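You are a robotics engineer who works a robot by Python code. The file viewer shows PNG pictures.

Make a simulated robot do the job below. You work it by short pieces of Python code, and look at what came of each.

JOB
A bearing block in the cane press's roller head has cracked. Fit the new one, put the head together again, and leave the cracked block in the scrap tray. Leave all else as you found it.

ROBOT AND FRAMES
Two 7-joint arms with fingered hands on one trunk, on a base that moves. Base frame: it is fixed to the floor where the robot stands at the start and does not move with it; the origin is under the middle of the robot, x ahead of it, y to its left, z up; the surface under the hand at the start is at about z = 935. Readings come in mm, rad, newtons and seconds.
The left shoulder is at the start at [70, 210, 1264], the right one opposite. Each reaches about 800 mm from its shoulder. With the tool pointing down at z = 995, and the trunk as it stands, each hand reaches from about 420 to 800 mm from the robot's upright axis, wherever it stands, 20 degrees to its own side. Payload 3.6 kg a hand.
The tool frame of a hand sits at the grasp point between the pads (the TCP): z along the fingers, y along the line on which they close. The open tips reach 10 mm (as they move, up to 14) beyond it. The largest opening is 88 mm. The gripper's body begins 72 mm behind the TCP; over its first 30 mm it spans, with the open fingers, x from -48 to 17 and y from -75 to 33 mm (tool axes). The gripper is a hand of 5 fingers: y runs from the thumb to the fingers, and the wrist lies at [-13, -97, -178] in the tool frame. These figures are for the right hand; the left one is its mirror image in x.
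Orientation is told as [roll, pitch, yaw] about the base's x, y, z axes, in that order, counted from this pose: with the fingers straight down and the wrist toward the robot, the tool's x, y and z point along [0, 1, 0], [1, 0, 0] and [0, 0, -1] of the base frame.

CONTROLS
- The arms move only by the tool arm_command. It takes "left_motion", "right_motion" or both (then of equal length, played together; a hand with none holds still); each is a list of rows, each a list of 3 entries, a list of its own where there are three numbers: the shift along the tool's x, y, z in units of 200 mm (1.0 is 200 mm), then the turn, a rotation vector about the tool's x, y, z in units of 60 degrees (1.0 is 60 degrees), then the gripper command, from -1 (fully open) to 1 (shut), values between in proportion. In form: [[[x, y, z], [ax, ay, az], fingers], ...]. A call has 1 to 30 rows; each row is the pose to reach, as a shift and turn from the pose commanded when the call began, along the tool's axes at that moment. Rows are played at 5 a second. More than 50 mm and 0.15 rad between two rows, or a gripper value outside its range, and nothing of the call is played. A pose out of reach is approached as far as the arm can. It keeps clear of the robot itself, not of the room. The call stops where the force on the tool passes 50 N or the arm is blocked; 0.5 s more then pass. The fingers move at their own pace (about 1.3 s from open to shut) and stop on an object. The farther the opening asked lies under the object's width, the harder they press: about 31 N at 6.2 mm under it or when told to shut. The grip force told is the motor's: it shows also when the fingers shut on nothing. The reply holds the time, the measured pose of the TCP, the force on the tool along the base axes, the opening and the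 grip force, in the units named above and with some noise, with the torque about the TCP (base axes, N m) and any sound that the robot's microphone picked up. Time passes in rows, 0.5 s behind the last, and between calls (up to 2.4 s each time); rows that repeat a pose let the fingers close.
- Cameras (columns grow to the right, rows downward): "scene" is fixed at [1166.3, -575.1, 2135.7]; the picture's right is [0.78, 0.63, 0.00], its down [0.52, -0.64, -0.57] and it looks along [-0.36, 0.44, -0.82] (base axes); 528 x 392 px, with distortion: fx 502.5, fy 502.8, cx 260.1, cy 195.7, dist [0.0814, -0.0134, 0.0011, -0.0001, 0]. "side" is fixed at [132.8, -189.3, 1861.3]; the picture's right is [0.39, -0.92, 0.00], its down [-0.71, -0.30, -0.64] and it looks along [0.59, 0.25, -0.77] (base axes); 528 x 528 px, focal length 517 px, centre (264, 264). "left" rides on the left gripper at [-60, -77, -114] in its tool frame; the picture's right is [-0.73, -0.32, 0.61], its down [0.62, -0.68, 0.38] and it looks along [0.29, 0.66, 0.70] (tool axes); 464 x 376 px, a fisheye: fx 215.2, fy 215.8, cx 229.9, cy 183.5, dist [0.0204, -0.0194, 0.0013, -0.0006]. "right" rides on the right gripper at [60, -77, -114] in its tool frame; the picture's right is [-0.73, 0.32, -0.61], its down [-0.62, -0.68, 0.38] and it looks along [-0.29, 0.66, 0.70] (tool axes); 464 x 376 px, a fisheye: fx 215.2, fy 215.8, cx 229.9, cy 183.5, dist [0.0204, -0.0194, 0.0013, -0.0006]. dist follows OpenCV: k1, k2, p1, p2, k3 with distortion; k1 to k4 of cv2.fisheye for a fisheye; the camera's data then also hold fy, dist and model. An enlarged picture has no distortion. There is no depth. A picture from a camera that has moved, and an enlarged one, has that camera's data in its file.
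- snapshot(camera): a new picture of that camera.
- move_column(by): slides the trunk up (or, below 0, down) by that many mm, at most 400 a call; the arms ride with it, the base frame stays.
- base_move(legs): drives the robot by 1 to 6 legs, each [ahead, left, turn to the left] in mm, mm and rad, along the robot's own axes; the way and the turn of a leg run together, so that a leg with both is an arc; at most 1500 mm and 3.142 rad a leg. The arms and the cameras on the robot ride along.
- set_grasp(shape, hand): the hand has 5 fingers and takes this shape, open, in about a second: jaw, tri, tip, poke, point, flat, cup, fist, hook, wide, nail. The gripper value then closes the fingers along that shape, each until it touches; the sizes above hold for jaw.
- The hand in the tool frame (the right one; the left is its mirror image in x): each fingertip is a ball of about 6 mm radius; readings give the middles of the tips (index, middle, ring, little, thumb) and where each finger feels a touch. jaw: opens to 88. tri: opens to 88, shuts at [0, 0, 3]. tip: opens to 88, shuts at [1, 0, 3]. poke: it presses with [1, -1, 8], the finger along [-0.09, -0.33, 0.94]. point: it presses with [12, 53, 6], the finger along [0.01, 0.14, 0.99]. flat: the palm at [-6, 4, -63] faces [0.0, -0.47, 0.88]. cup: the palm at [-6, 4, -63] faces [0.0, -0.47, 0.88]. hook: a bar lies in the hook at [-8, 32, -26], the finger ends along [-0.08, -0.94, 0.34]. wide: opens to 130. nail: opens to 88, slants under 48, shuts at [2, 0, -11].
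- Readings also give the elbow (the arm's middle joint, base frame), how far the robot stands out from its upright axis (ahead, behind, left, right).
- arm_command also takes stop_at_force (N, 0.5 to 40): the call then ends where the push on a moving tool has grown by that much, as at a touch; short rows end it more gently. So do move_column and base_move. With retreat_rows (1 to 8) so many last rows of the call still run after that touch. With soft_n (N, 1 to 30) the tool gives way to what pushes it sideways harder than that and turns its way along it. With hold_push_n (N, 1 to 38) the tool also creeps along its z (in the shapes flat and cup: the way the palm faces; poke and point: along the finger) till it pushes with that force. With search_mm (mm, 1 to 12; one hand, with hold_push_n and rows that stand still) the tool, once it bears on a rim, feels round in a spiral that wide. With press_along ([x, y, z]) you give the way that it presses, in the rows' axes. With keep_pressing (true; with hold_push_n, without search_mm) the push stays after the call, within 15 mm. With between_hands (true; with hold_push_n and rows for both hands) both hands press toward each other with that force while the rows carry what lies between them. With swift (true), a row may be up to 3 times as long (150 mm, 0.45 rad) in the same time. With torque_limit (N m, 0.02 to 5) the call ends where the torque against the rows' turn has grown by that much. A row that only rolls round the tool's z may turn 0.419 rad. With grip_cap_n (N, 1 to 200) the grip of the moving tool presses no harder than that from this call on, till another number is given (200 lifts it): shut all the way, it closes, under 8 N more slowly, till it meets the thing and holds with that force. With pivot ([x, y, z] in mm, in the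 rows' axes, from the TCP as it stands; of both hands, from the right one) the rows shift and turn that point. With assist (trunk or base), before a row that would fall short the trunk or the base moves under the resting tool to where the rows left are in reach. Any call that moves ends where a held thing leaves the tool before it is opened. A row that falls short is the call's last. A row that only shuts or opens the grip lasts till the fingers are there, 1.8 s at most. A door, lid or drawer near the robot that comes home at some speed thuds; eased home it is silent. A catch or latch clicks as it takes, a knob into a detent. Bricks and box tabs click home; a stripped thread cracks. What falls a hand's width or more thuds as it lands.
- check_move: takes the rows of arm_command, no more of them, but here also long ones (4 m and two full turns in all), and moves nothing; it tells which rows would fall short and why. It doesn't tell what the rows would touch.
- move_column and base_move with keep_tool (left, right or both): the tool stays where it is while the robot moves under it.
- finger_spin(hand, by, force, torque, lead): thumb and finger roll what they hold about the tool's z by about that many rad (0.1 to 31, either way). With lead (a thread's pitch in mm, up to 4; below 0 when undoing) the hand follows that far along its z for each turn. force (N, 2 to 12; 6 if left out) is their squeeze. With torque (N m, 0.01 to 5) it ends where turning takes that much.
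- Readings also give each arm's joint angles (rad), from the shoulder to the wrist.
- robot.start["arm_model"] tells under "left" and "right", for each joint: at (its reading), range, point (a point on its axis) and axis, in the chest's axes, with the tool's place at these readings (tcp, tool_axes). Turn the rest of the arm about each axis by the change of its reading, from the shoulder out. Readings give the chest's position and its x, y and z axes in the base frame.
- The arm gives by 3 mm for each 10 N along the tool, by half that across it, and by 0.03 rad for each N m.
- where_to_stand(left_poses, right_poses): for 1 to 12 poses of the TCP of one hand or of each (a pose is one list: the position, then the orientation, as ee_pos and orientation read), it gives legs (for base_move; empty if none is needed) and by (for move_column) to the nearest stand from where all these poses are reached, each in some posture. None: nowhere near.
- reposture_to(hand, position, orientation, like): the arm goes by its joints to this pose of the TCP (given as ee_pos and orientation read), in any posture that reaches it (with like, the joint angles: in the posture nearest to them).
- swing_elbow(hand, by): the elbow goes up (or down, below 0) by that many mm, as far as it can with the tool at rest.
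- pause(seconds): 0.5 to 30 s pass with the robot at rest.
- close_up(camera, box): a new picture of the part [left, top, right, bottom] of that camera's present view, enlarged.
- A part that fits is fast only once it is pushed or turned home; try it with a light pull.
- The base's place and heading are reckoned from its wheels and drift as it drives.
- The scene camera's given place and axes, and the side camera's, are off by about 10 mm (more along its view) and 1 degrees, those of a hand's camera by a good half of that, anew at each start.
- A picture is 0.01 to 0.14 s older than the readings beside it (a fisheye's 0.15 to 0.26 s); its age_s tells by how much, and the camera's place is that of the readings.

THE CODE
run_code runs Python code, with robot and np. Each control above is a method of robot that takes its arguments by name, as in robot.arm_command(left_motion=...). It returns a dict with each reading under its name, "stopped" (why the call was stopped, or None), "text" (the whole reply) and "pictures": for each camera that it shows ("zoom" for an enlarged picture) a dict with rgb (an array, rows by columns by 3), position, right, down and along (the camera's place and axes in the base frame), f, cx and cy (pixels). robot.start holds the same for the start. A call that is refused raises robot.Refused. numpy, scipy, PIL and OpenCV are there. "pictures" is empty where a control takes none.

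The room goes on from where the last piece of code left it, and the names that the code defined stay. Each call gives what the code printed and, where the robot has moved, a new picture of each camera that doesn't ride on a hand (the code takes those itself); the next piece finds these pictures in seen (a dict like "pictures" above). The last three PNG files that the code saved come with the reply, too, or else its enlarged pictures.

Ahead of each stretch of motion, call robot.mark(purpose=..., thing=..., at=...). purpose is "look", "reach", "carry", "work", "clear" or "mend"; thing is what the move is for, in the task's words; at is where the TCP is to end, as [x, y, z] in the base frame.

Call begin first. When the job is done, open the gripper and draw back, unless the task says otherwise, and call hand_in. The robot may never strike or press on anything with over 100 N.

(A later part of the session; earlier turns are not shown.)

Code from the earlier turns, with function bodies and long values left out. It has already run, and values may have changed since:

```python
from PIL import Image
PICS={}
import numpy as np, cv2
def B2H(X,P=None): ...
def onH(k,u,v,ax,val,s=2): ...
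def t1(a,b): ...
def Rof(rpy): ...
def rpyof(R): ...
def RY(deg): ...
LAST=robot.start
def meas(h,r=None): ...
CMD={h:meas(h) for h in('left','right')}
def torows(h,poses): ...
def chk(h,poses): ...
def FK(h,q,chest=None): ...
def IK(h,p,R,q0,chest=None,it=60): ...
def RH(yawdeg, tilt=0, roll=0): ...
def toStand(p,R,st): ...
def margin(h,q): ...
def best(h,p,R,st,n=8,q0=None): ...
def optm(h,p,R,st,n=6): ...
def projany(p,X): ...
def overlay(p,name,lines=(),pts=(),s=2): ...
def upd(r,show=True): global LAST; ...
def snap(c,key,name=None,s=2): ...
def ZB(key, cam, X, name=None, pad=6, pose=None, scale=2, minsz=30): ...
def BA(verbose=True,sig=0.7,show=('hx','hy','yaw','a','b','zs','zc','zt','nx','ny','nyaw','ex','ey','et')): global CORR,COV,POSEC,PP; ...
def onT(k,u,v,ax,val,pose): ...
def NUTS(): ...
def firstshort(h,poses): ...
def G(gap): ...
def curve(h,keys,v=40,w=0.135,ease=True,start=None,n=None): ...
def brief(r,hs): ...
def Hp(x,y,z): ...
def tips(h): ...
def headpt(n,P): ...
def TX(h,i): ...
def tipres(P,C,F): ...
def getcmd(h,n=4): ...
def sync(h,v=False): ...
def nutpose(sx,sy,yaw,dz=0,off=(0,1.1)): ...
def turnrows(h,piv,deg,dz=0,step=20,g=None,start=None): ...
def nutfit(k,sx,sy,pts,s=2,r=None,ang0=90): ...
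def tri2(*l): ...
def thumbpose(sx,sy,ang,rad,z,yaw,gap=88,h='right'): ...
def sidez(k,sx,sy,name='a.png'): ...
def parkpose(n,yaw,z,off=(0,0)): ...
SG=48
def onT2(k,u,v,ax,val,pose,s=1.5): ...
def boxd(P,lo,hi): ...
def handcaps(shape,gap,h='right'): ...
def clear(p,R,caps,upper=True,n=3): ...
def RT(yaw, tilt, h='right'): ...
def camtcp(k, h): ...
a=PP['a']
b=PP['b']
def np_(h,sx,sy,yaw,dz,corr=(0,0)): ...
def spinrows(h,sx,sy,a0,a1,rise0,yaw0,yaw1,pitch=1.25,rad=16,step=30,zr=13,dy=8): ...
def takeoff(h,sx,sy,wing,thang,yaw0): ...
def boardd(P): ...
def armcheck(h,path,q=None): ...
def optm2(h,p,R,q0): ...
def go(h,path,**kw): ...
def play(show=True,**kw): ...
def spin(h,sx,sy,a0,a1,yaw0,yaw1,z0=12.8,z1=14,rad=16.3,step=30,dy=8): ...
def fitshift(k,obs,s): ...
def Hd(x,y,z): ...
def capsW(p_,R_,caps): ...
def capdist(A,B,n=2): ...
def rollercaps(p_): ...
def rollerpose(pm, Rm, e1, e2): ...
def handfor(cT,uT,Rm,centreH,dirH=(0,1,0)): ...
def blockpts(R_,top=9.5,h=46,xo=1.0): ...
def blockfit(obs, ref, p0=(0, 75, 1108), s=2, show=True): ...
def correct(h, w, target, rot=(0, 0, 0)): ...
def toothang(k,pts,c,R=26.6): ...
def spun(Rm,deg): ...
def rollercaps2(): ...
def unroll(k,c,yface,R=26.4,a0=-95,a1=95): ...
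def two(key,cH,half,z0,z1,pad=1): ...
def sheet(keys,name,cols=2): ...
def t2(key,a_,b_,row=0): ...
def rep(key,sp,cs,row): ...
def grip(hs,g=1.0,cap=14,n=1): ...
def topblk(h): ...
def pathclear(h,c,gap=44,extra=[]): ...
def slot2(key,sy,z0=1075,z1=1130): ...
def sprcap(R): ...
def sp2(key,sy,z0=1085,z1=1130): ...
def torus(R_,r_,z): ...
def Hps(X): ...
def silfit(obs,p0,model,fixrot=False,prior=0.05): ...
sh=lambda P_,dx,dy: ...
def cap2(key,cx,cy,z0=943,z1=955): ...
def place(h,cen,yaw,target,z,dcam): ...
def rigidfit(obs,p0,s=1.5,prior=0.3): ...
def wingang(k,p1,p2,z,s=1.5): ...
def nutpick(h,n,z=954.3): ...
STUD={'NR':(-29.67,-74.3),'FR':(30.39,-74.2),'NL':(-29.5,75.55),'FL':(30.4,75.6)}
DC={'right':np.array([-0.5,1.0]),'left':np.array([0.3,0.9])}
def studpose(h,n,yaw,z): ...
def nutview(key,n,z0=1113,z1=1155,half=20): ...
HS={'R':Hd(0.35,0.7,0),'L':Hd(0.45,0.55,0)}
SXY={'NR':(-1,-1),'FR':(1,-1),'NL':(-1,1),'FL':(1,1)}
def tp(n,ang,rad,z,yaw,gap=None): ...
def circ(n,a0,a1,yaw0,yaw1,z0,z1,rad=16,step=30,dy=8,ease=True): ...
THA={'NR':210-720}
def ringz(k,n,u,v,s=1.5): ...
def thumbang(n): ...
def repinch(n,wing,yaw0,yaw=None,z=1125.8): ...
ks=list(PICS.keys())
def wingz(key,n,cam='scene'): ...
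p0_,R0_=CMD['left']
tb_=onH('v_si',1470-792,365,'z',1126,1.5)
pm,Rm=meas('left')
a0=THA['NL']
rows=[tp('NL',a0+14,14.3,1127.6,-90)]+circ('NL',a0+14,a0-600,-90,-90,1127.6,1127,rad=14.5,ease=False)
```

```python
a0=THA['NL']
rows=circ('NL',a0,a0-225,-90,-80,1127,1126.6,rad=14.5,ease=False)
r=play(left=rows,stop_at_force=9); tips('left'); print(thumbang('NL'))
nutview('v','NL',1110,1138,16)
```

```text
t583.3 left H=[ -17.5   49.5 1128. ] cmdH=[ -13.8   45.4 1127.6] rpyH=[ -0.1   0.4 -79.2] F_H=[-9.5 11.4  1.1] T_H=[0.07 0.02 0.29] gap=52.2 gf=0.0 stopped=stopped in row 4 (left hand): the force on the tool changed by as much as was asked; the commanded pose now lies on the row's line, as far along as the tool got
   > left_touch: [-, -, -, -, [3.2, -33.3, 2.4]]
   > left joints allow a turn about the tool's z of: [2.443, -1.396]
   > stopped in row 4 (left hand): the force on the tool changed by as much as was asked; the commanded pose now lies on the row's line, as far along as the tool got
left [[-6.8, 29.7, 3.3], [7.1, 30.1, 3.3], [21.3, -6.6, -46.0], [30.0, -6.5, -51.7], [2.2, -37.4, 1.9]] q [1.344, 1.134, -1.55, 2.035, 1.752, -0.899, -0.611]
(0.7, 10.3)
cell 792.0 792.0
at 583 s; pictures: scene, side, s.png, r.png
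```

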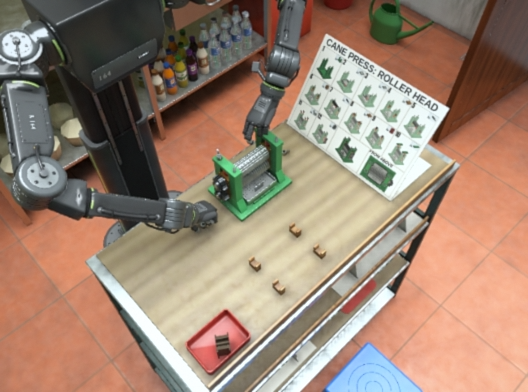

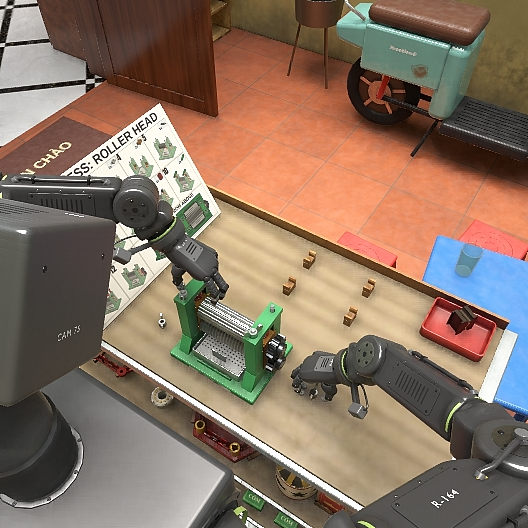

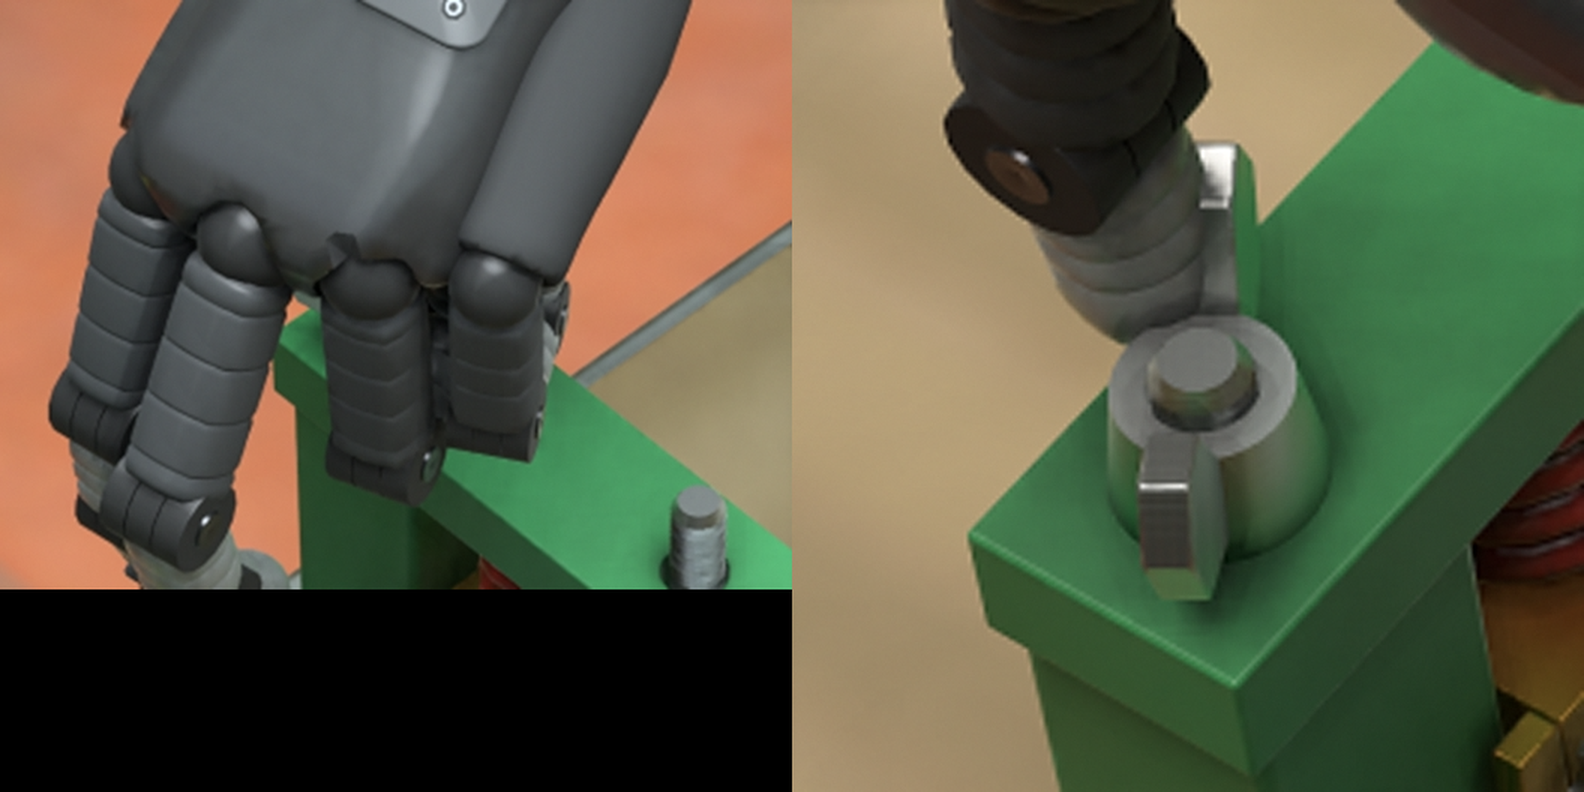

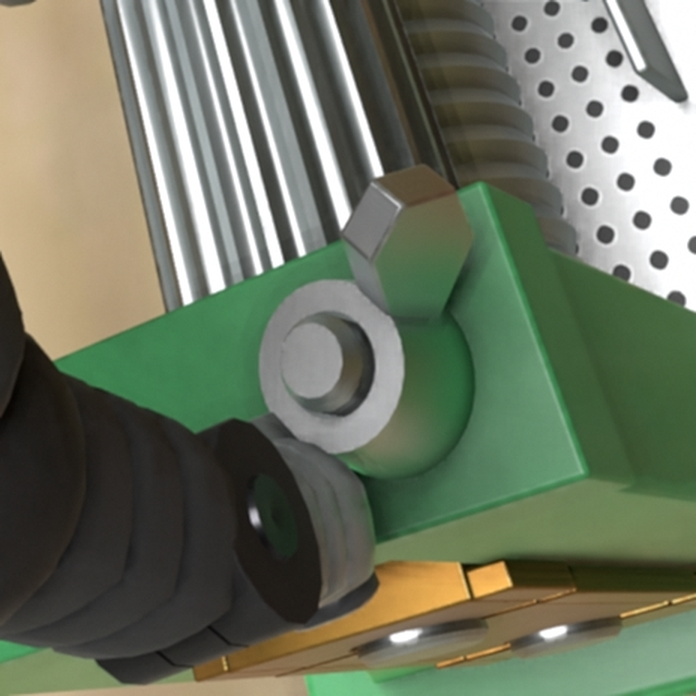

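```python
wg=wingang('v_si',(1216-792,175),(1168-792,468),1132.5); print(wg)
def repinch(n,wing,yaw0,yaw=None,z=1125.8):
    h='right' if n[1]=='R' else 'left'
    if yaw is None:
        yaw=(wing+90+180)%360-180
        if abs(yaw-yaw0)>90: yaw+=180*np.sign(yaw0-yaw)
    p,R=studpose(h,n,yaw,z); ta=yaw+180
    pm,Rm=meas(h); t_=B2H(pm+Rm@np.array(LAST[h+'_fingertips'][4]))[:2]-(np.array(STUD[n])-DC[h]); th0=np.degrees(np.arctan2(t_[1],t_[0])); th0=ta+((th0-ta+180)%360-180)
    assert -100<th0-ta<10, (th0,ta)
    k=max(3,int(np.ceil(abs(yaw-yaw0)/8))); rows=[]
    for i in range(1,k):
        t=i/k; rows.append(tp(n,th0+(ta-th0)*t,16+8*min(1,t*1.6),1127+(z-1.2-1127)*t,yaw0+(yaw-yaw0)*t,gap=SG-(SG-36)*t))
    return rows+[(p,R,G(32))],yaw
rows,yw=repinch('NL',wg[0]+4,-79.2); print(yw,len(rows),[B2H(p).round(1) for p,R,g in rows])
r=play(left=rows)
r=grip(['left'],1.0,18); tips('left')
nutview('v','NL',1110,1138,16)
```

```text
(31.2, array([ -28.9,   75.6, 1132.5]), 13.6)
-54.80000000000001 4 [array([ -16.4,   66. , 1127.6]), array([ -19.6,   72.2, 1127. ]), array([ -24.6,   75.2, 1126.4]), array([ -30.8,   74.5, 1125.8])]
t584.8 left H=[ -28.3   75.3 1125.5] cmdH=[ -30.8   74.5 1125.8] rpyH=[  0.1  -0.1 -55.5] F_H=[ 0.  -0.2  0.1] T_H=[ 0.01 -0.02  0.02] gap=31.9 gf=0.1 stopped=None
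   > right_touch: [[10.6, 23.0, 9.8], -, -, -, [2.8, -25.4, 10.2]]
   > left joints allow a turn about the tool's z of: [2.967, -1.047]
t587.4 left H=[ -29.3   75.2 1126.3] cmdH=[ -30.8   74.5 1125.8] rpyH=[  0.1  -0.1 -55.5] F_H=[-1.4 -2.5  0.9] T_H=[-0.03 -0.02  0.01] gap=7.9 gf=17.7 stopped=None
   > left_mean force: [-0.23, -0.45, 0.29]
   > left_touch: [[-4.0, 5.9, 3.3], [6.7, 7.0, 7.4], -, -, [-0.1, -7.3, 2.4]]
   > right_mean force: [-0.24, 0.15, 1.05]
   > right_touch: [-, -, -, -, [1.8, -25.8, 10.1]]
   > left joints allow a turn about the tool's z of: [2.967, -1.047]
left [[-7.3, 6.4, 3.2], [9.3, 9.1, 3.2], [20.6, -5.8, -52.7], [29.6, -6.7, -57.9], [0.2, -10.7, 2.0]] q [1.309, 1.312, -1.564, 2.231, 1.391, -0.77, -0.045]
cell 792.0 792.0
at 587 s; pictures: scene, side, s.png, r.png
```

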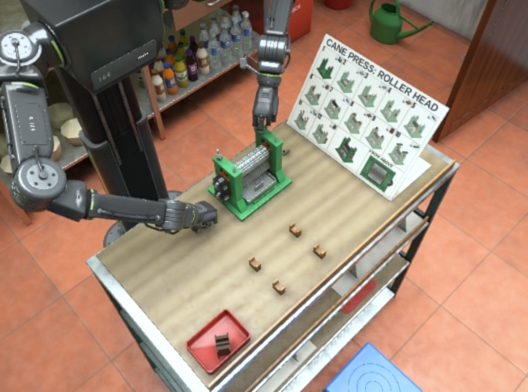

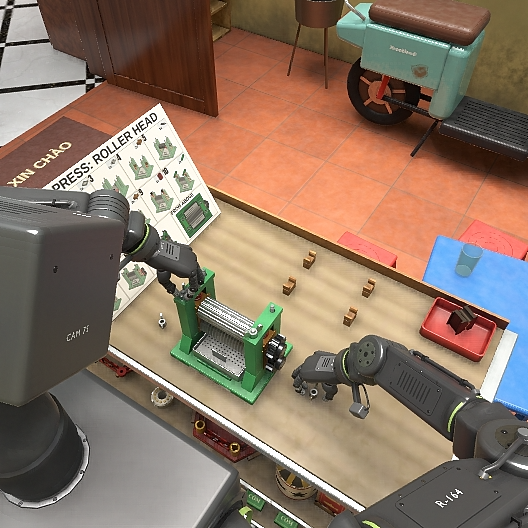

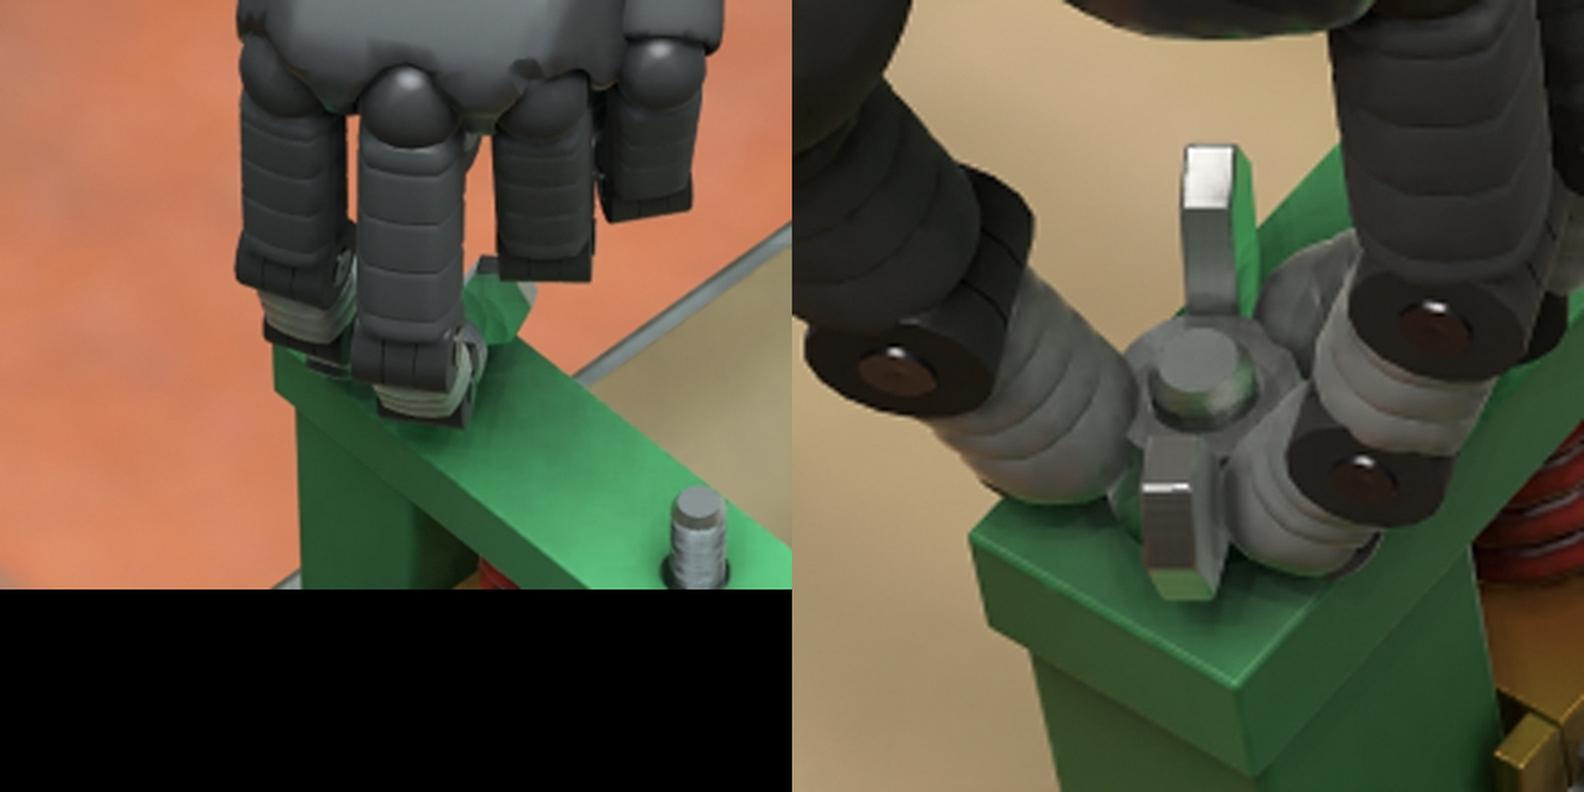

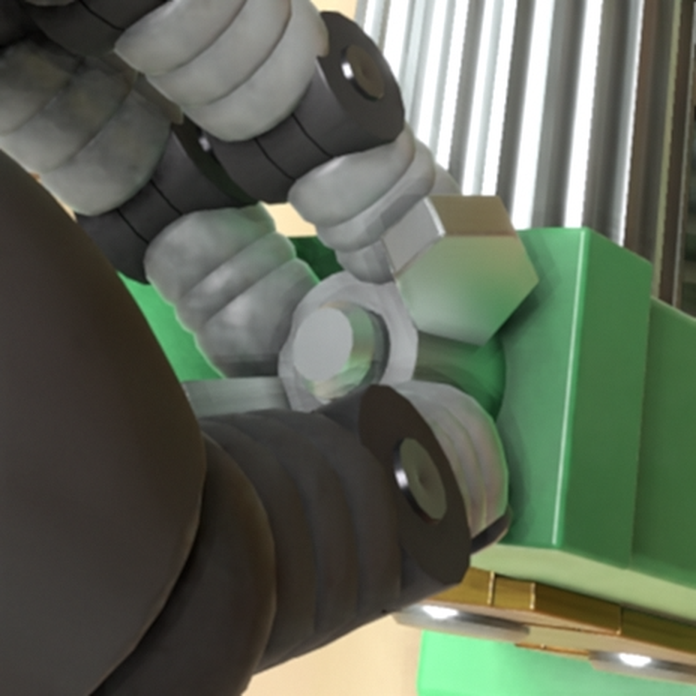

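```python
rows=turnrows('left',(1.0,0.0),-80,0,step=6.5)
r=play(left=rows,torque_limit=0.35); tips('left')
nutview('v','NL',1110,1138,16)
```

```text
t591.7 left H=[ -26.9   73.5 1124.6] cmdH=[ -30.7   75.8 1125.8] rpyH=[   0.4   -0.2 -135. ] F_H=[ 9.3 -5.  -0.1] T_H=[-0.08 -0.    0.28] gap=6.7 gf=18.1 stopped=None
   > left_touch: [[-6.3, 9.3, 4.2], [4.6, 1.1, 6.3], -, -, [0.9, -7.5, 2.3]]
   > right_touch: [[10.1, 22.8, 10.0], -, -, -, -]
   > left joints allow a turn about the tool's z of: [1.571, -3.84]
left [[-4.8, 9.5, 3.9], [7.7, 3.4, 1.1], [22.3, -3.7, -55.6], [30.8, -4.0, -59.4], [-1.2, -10.4, 2.6]] q [1.494, 0.956, -1.717, 1.749, 2.147, -1.393, -1.682]
cell 792.0 792.0
at 592 s; pictures: scene, side, s.png, r.png
```

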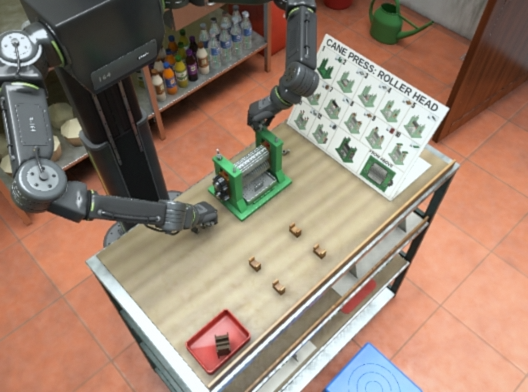

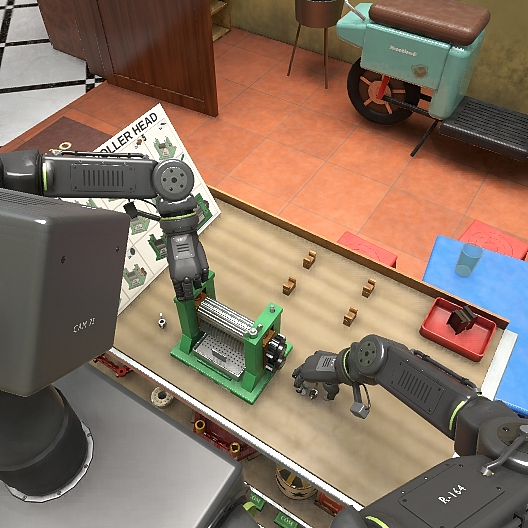

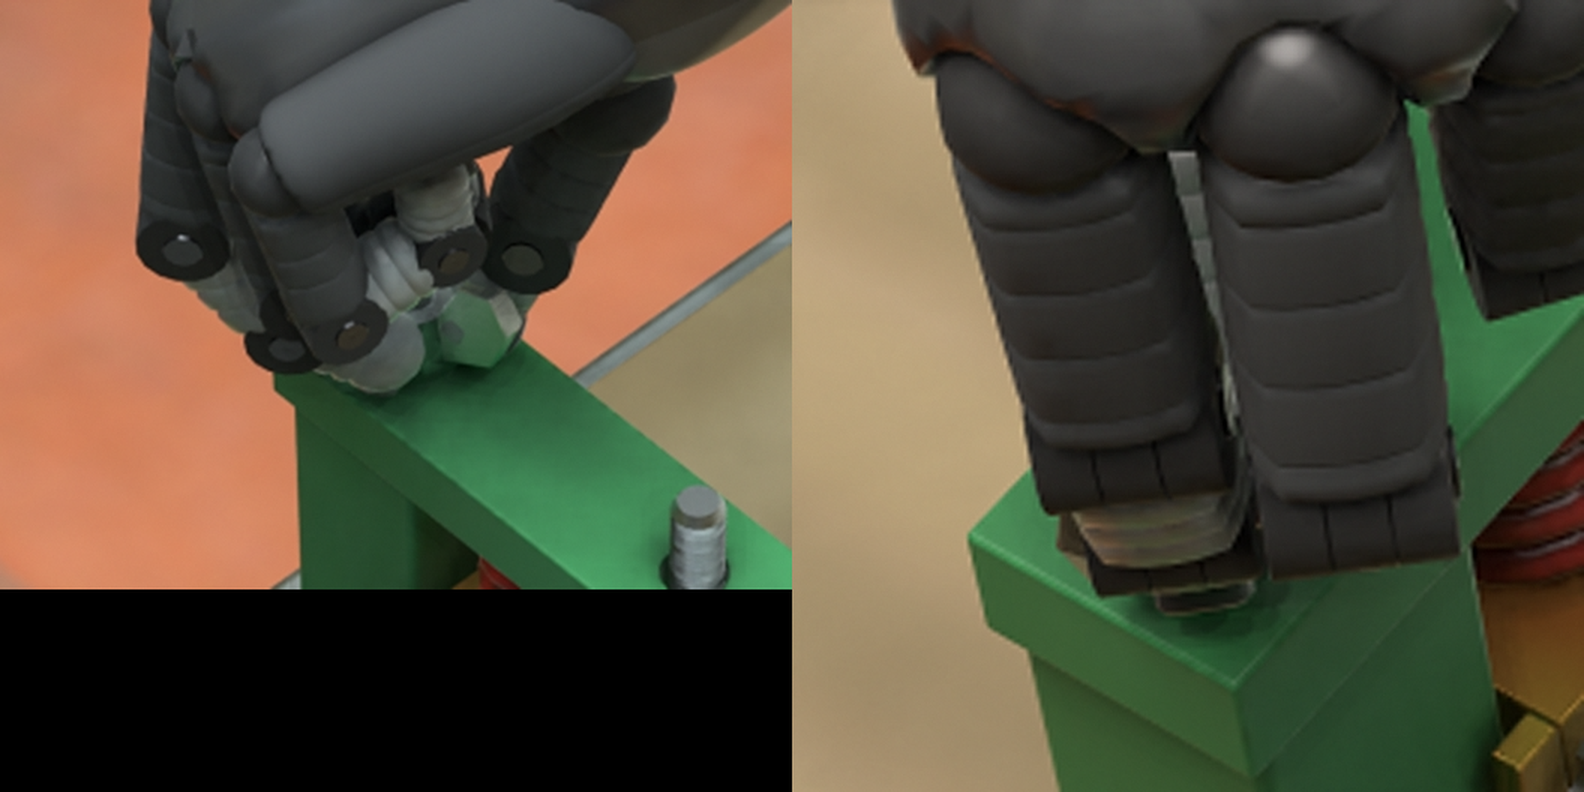

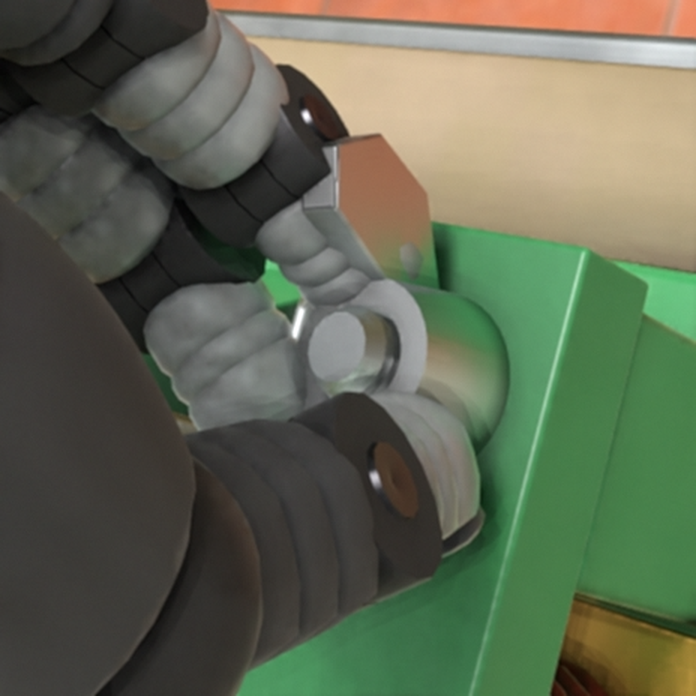

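```python
sheet(['s1','s3','c1','c2'],'s.png')
print([(k,PICS[k]['cam'],round(PICS[k]['f'])) for k in ks[70:130]])
```

```text
cell 792.0 792.0
[('c10', 'scene', 6376), ('R16a', 'right', 943), ('c11', 'scene', 6376), ('R17a', 'right', 960), ('c12', 'scene', 6376), ('s23', 'side', 5152), ('c13', 'scene', 5502), ('L3a', 'left', 420), ('c14', 'scene', 4956), ('s24', 'side', 6206), ('L4a', 'left', 1128), ('s25', 'side', 6206), ('L5a', 'left', 695), ('s26', 'side', 6206), ('L6a', 'left', 959), ('s27', 'side', 6206), ('L7a', 'left', 1129), ('s28', 'side', 5810), ('s29', 'side', 5810), ('L8a', 'left', 1004), ('c15', 'scene', 6409), ('s30', 'side', 5810), ('s31', 'side', 5810), ('s32', 'side', 5810), ('s33', 'side', 4876), ('s34', 'side', 5354), ('c16', 'scene', 5502), ('c17', 'scene', 5502), ('s35', 'side', 6660), ('c18', 'scene', 6392), ('c19', 'scene', 4492), ('s36', 'side', 4334), ('L9a', 'left', 981), ('c20', 'scene', 6392), ('L10a', 'left', 968), ('c21', 'scene', 6392), ('L11a', 'left', 974), ('c23', 'scene', 6392), ('L12a', 'left', 962), ('c24', 'scene', 6392), ('L13a', 'left', 960), ('c25', 'scene', 6392), ('L14a', 'left', 981), ('c26', 'scene', 6392), ('side_n', 'side', 517), ('scene_n', 'scene', 502), ('gear0_side', 'side', 3740), ('gear0_scene', 'scene', 3874), ('gear0_r', 'right', 726), ('gear1_side', 'side', 3740), ('gear1_scene', 'scene', 3874), ('ra', 'right', 215), ('rb', 'right', 215), ('g2_side', 'side', 3792), ('g2_scene', 'scene', 1855), ('e_sc', 'scene', 5829), ('e_r', 'right', 370), ('rs_scene', 'scene', 2112), ('rs_side', 'side', 2202), ('g3_side', 'side', 4201)]
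at 592 s; pictures: s.png
```

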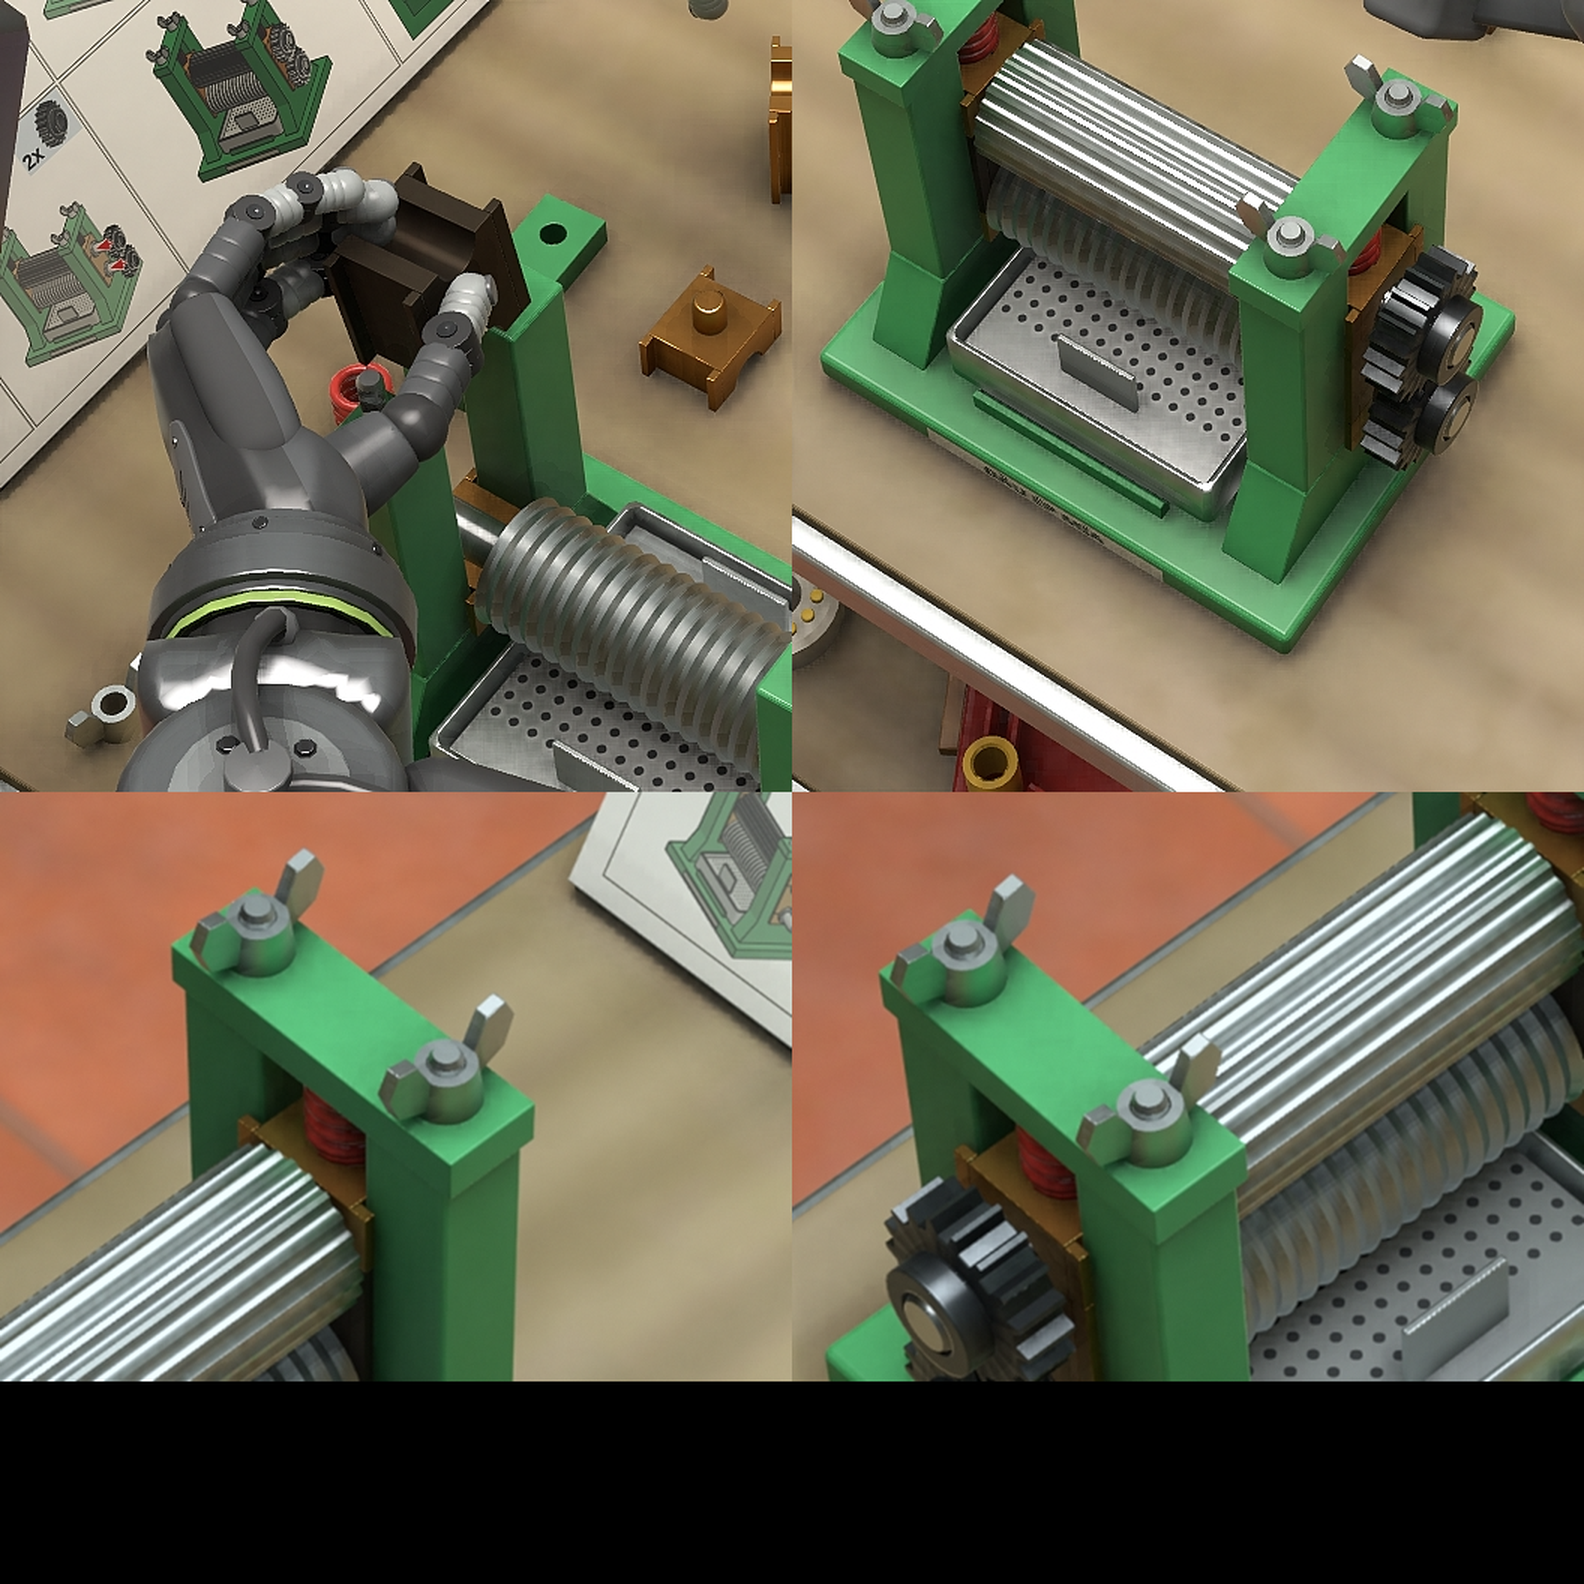

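```python
sheet(['s23','s24','c13','c14'],'s.png'); sheet(['s28','s29','s30','s31'],'t.png')
```

```text
cell 792.0 792.0
cell 792.0 792.0
at 592 s; pictures: s.png, t.png
```

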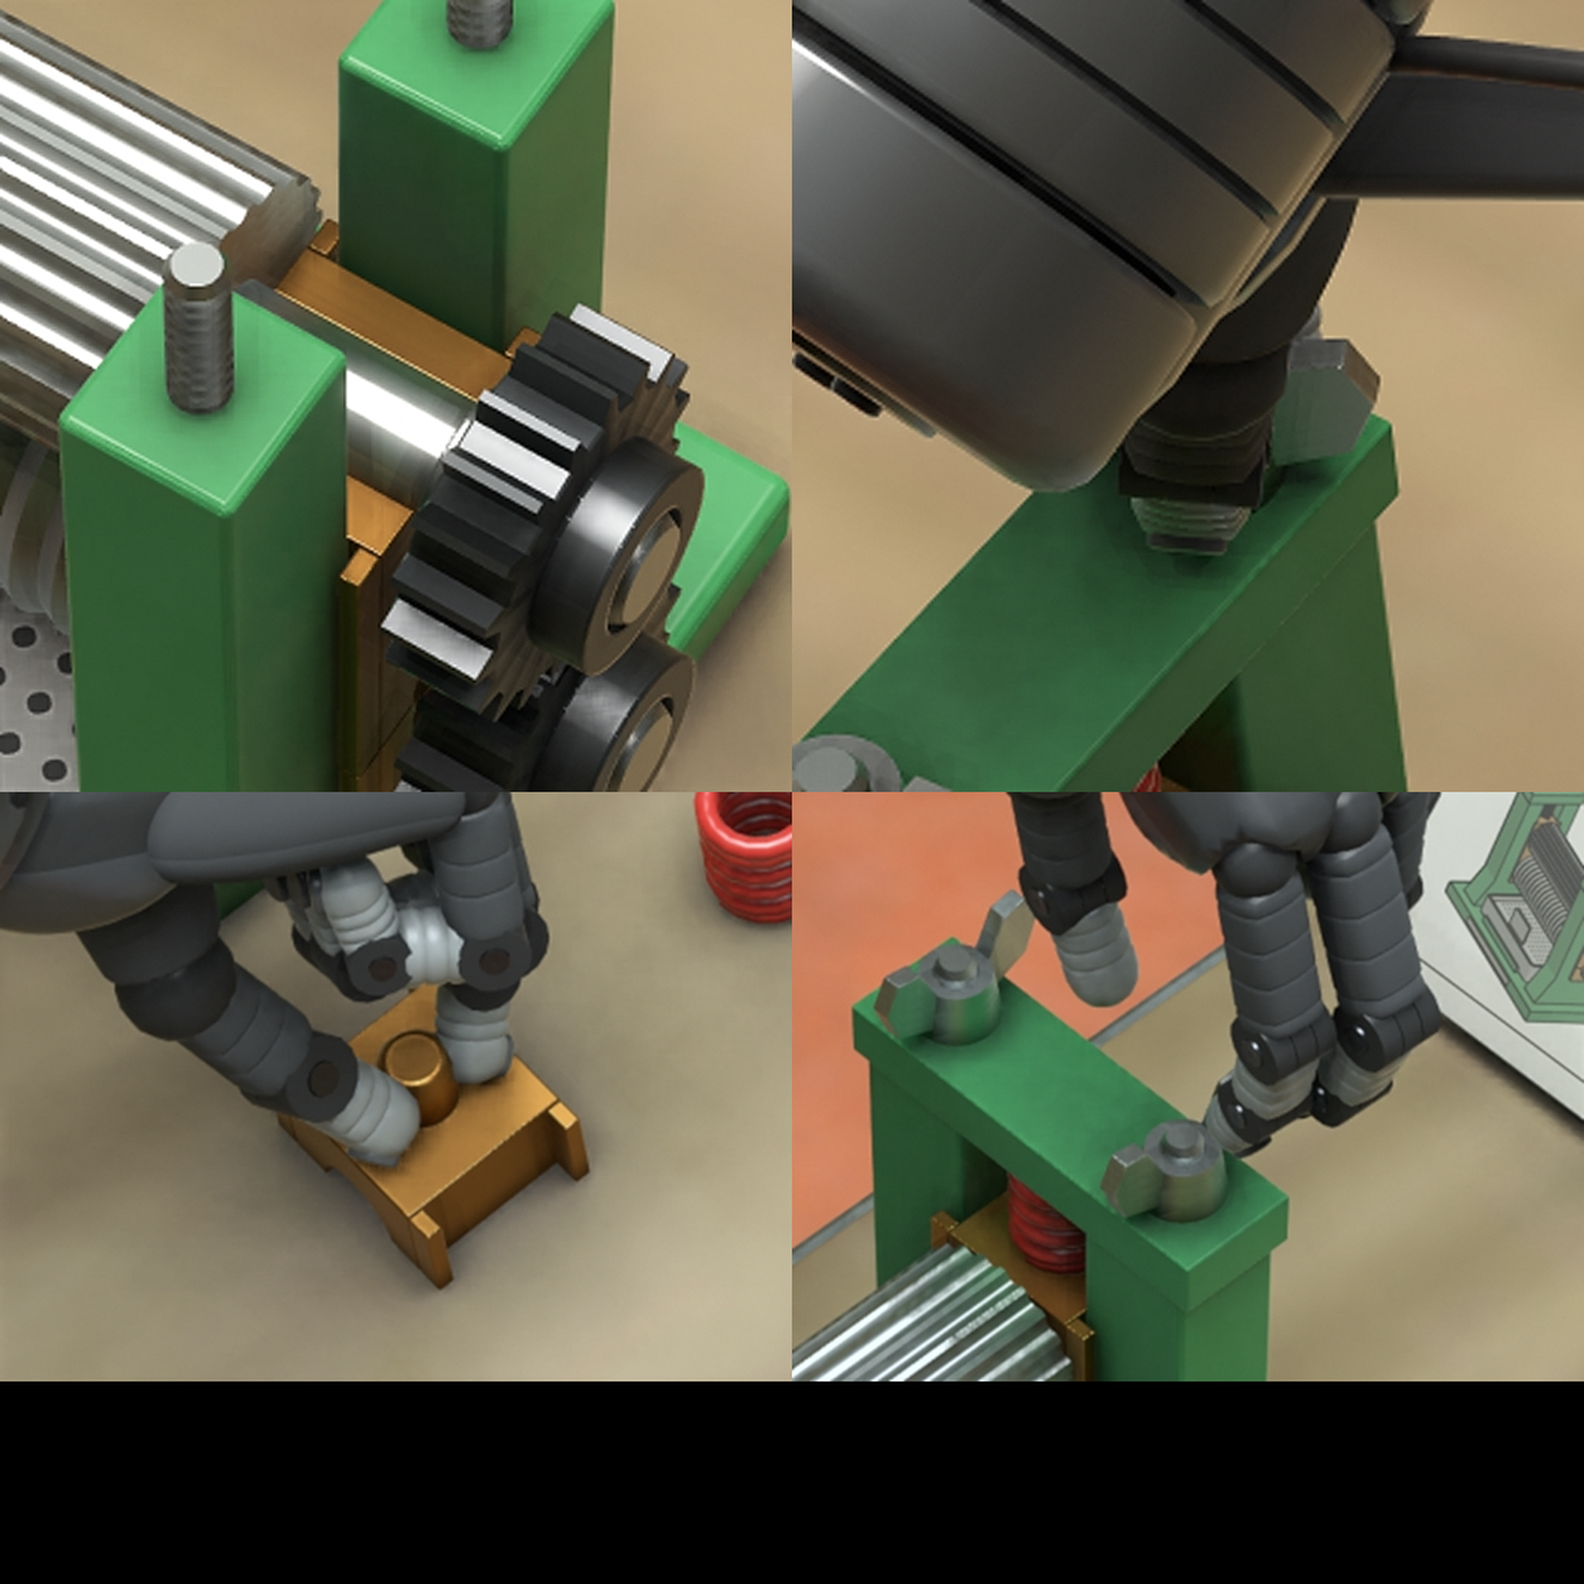

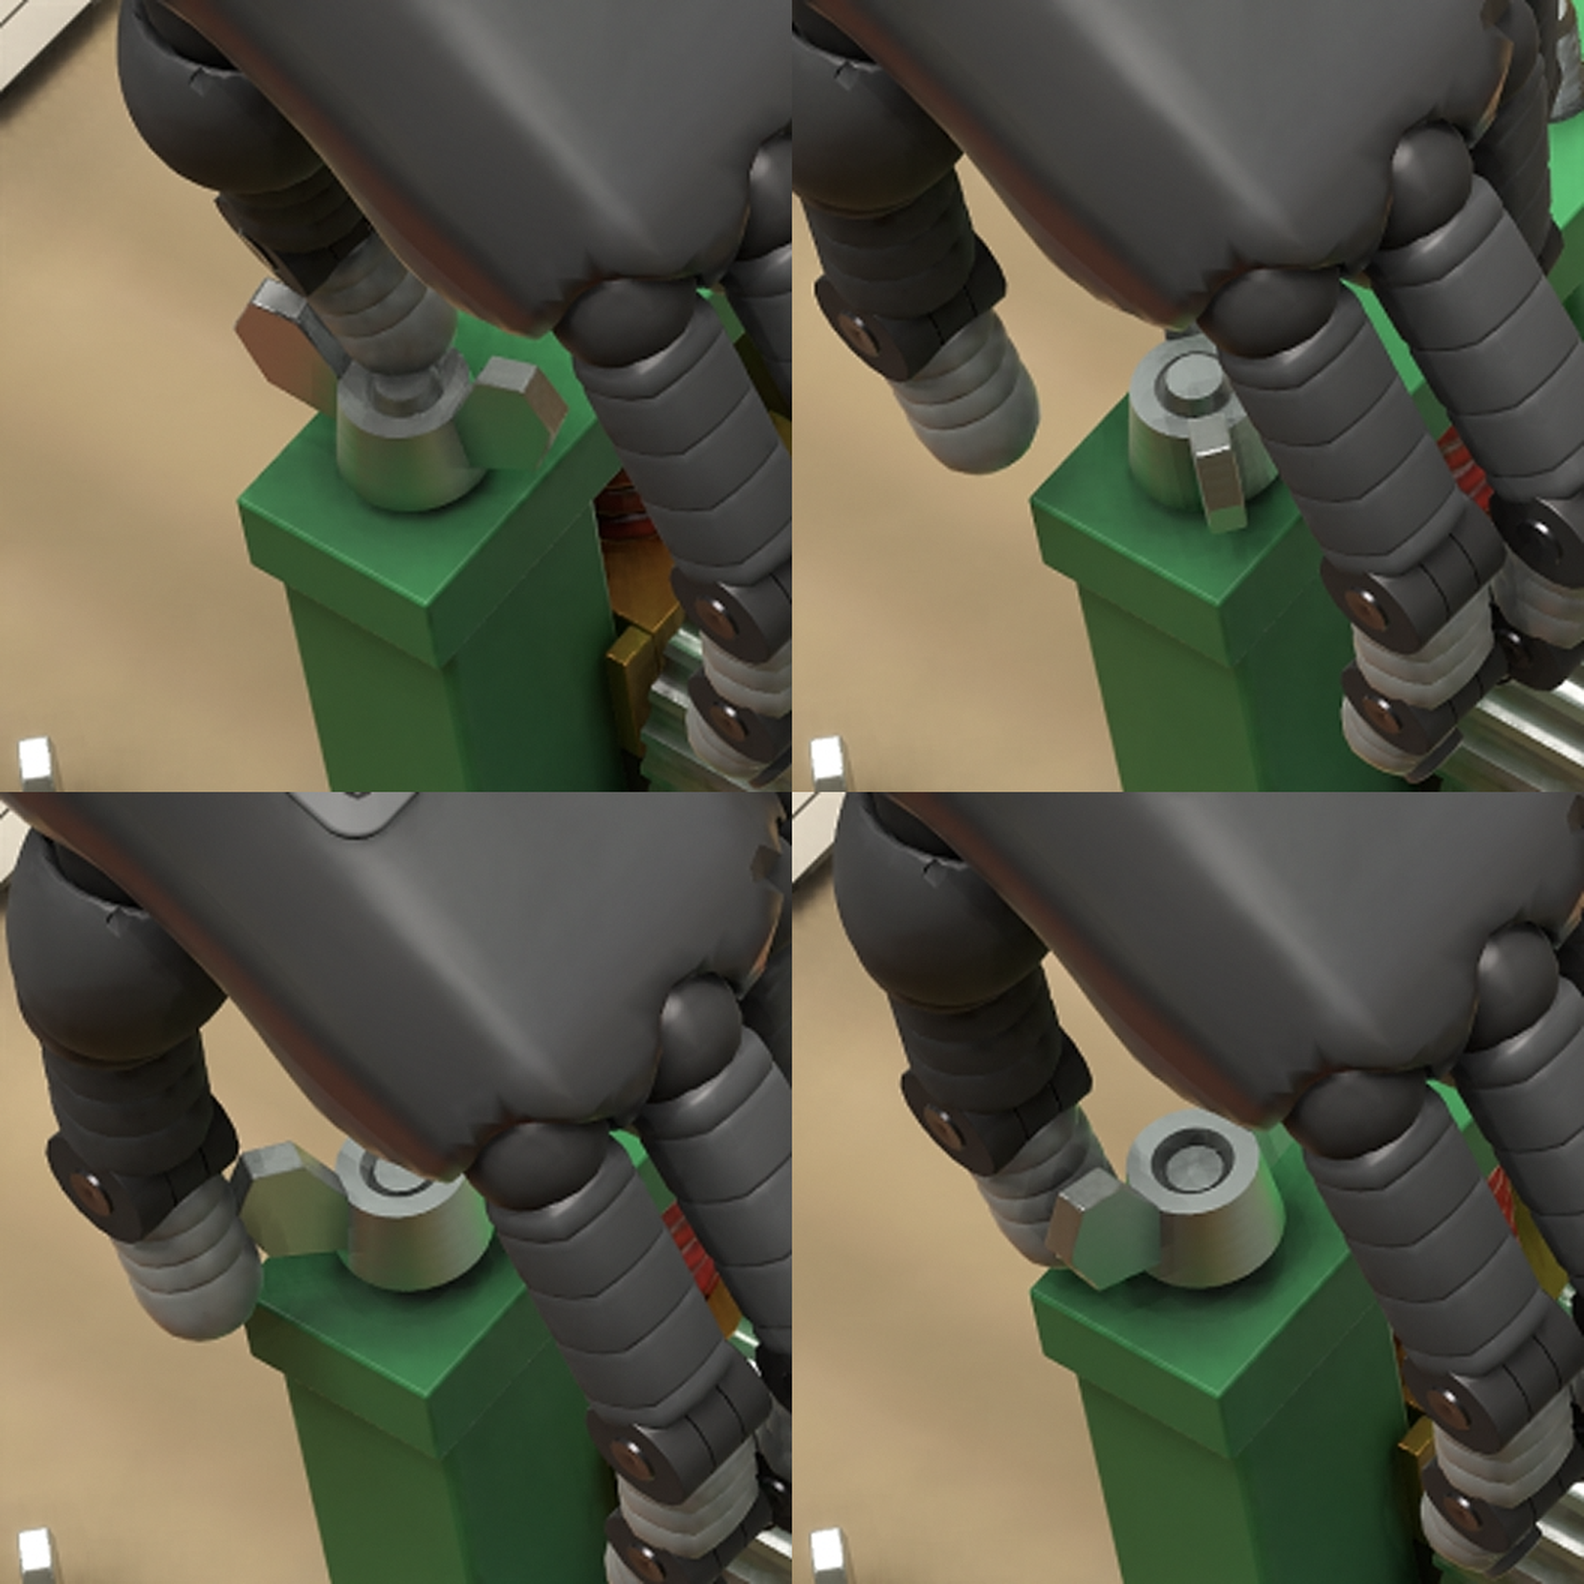

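```python
import cv2
def rect(k,X,half=13,N=780):
    # resample picture k round head point X, in mm at that point's distance
    p=PICS[k]; c=projany(p,Hp(*X))[0]; sc=np.linalg.norm(projany(p,Hp(*X)+np.array(p['right']))[0]-c)
    g=(np.arange(N)-N/2)*(2*half/N)*sc
    mx,my=np.meshgrid((c[0]+g).astype(np.float32),(c[1]+g).astype(np.float32))
    im=cv2.remap(np.asarray(p['rgb']).astype(np.uint8),mx,my,cv2.INTER_CUBIC).astype(float)
    lo,hi=np.percentile(im,1),np.percentile(im,99); return np.clip((im-lo)/(hi-lo)*255,0,255).astype(np.uint8)
snap('scene','scene')
ZB('nowR','scene',[Hp(x,-75+y,z) for x in(-50,50) for y in(-20,20) for z in(1085,1135)],None,pad=1); print(PICS['nowR']['f'])
Image.fromarray(np.hstack([rect('c2',(-30,-75,1125)),rect('nowR',(-29.67,-74.3,1125))])).save('a.png')
```

```text
4387.6
at 592 s; pictures: a.png
```

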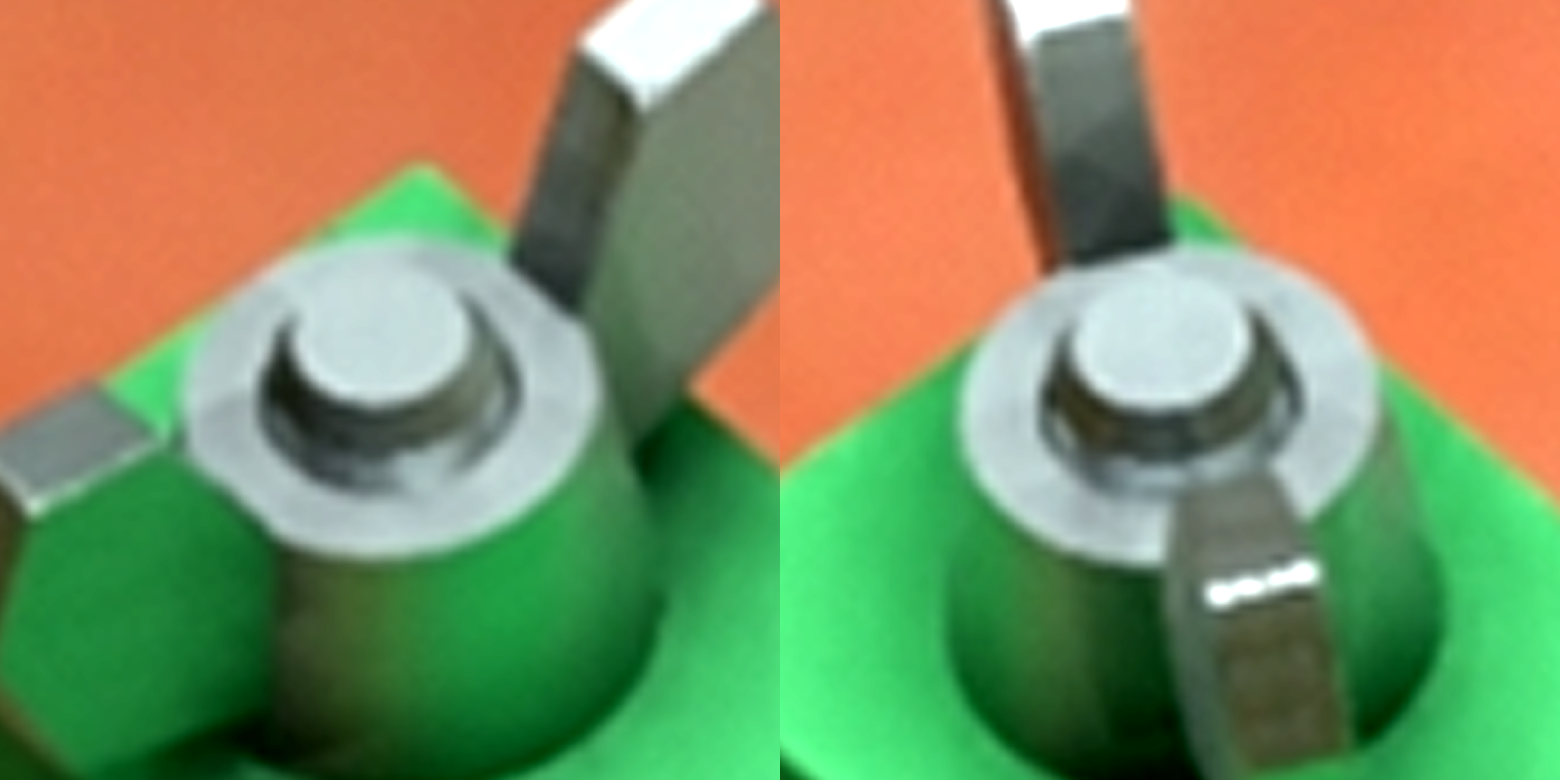

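```python
robot.mark(purpose='clear',thing='wing nut (near left)',at=[float(x) for x in CMD['left'][0]+[0,0,30]])
r=grip(['left'],G(36),200); tips('left')
nutview('v','NL',1110,1138,16)
ZB('nowL','scene',[Hp(x,75+y,z) for x in(-48,48) for y in(-18,18) for z in(1090,1135)],None,pad=1); print(PICS['nowL']['f'])
Image.fromarray(np.hstack([rect('c14',(-30,75,1125)),rect('nowL',(-29.5,75.55,1125))])).save('a.png')
```

```text
t594.9 left H=[ -26.8   73.3 1126.8] cmdH=[ -30.7   75.8 1125.8] rpyH=[   0.7   -0.7 -134.5] F_H=[ 0.4 -0.5 -0.4] T_H=[-0.01  0.01  0.03] gap=34.6 gf=0.1 stopped=None
   > left_mean force: [0.52, -0.45, -0.23]
   > right_mean force: [0.03, 0.05, 1.13]
   > right_touch: [[9.6, 23.1, 10.5], -, -, -, -]
   > left joints allow a turn about the tool's z of: [1.571, -4.014]
left [[-7.4, 24.3, 3.1], [6.6, 23.1, 3.0], [20.9, -5.2, -47.0], [29.4, -6.6, -51.5], [0.4, -23.6, 3.2]] q [1.489, 0.953, -1.712, 1.733, 2.155, -1.393, -1.686]
cell 792.0 792.0
4946.1
at 595 s; pictures: scene, side, s.png, r.png, a.png
```

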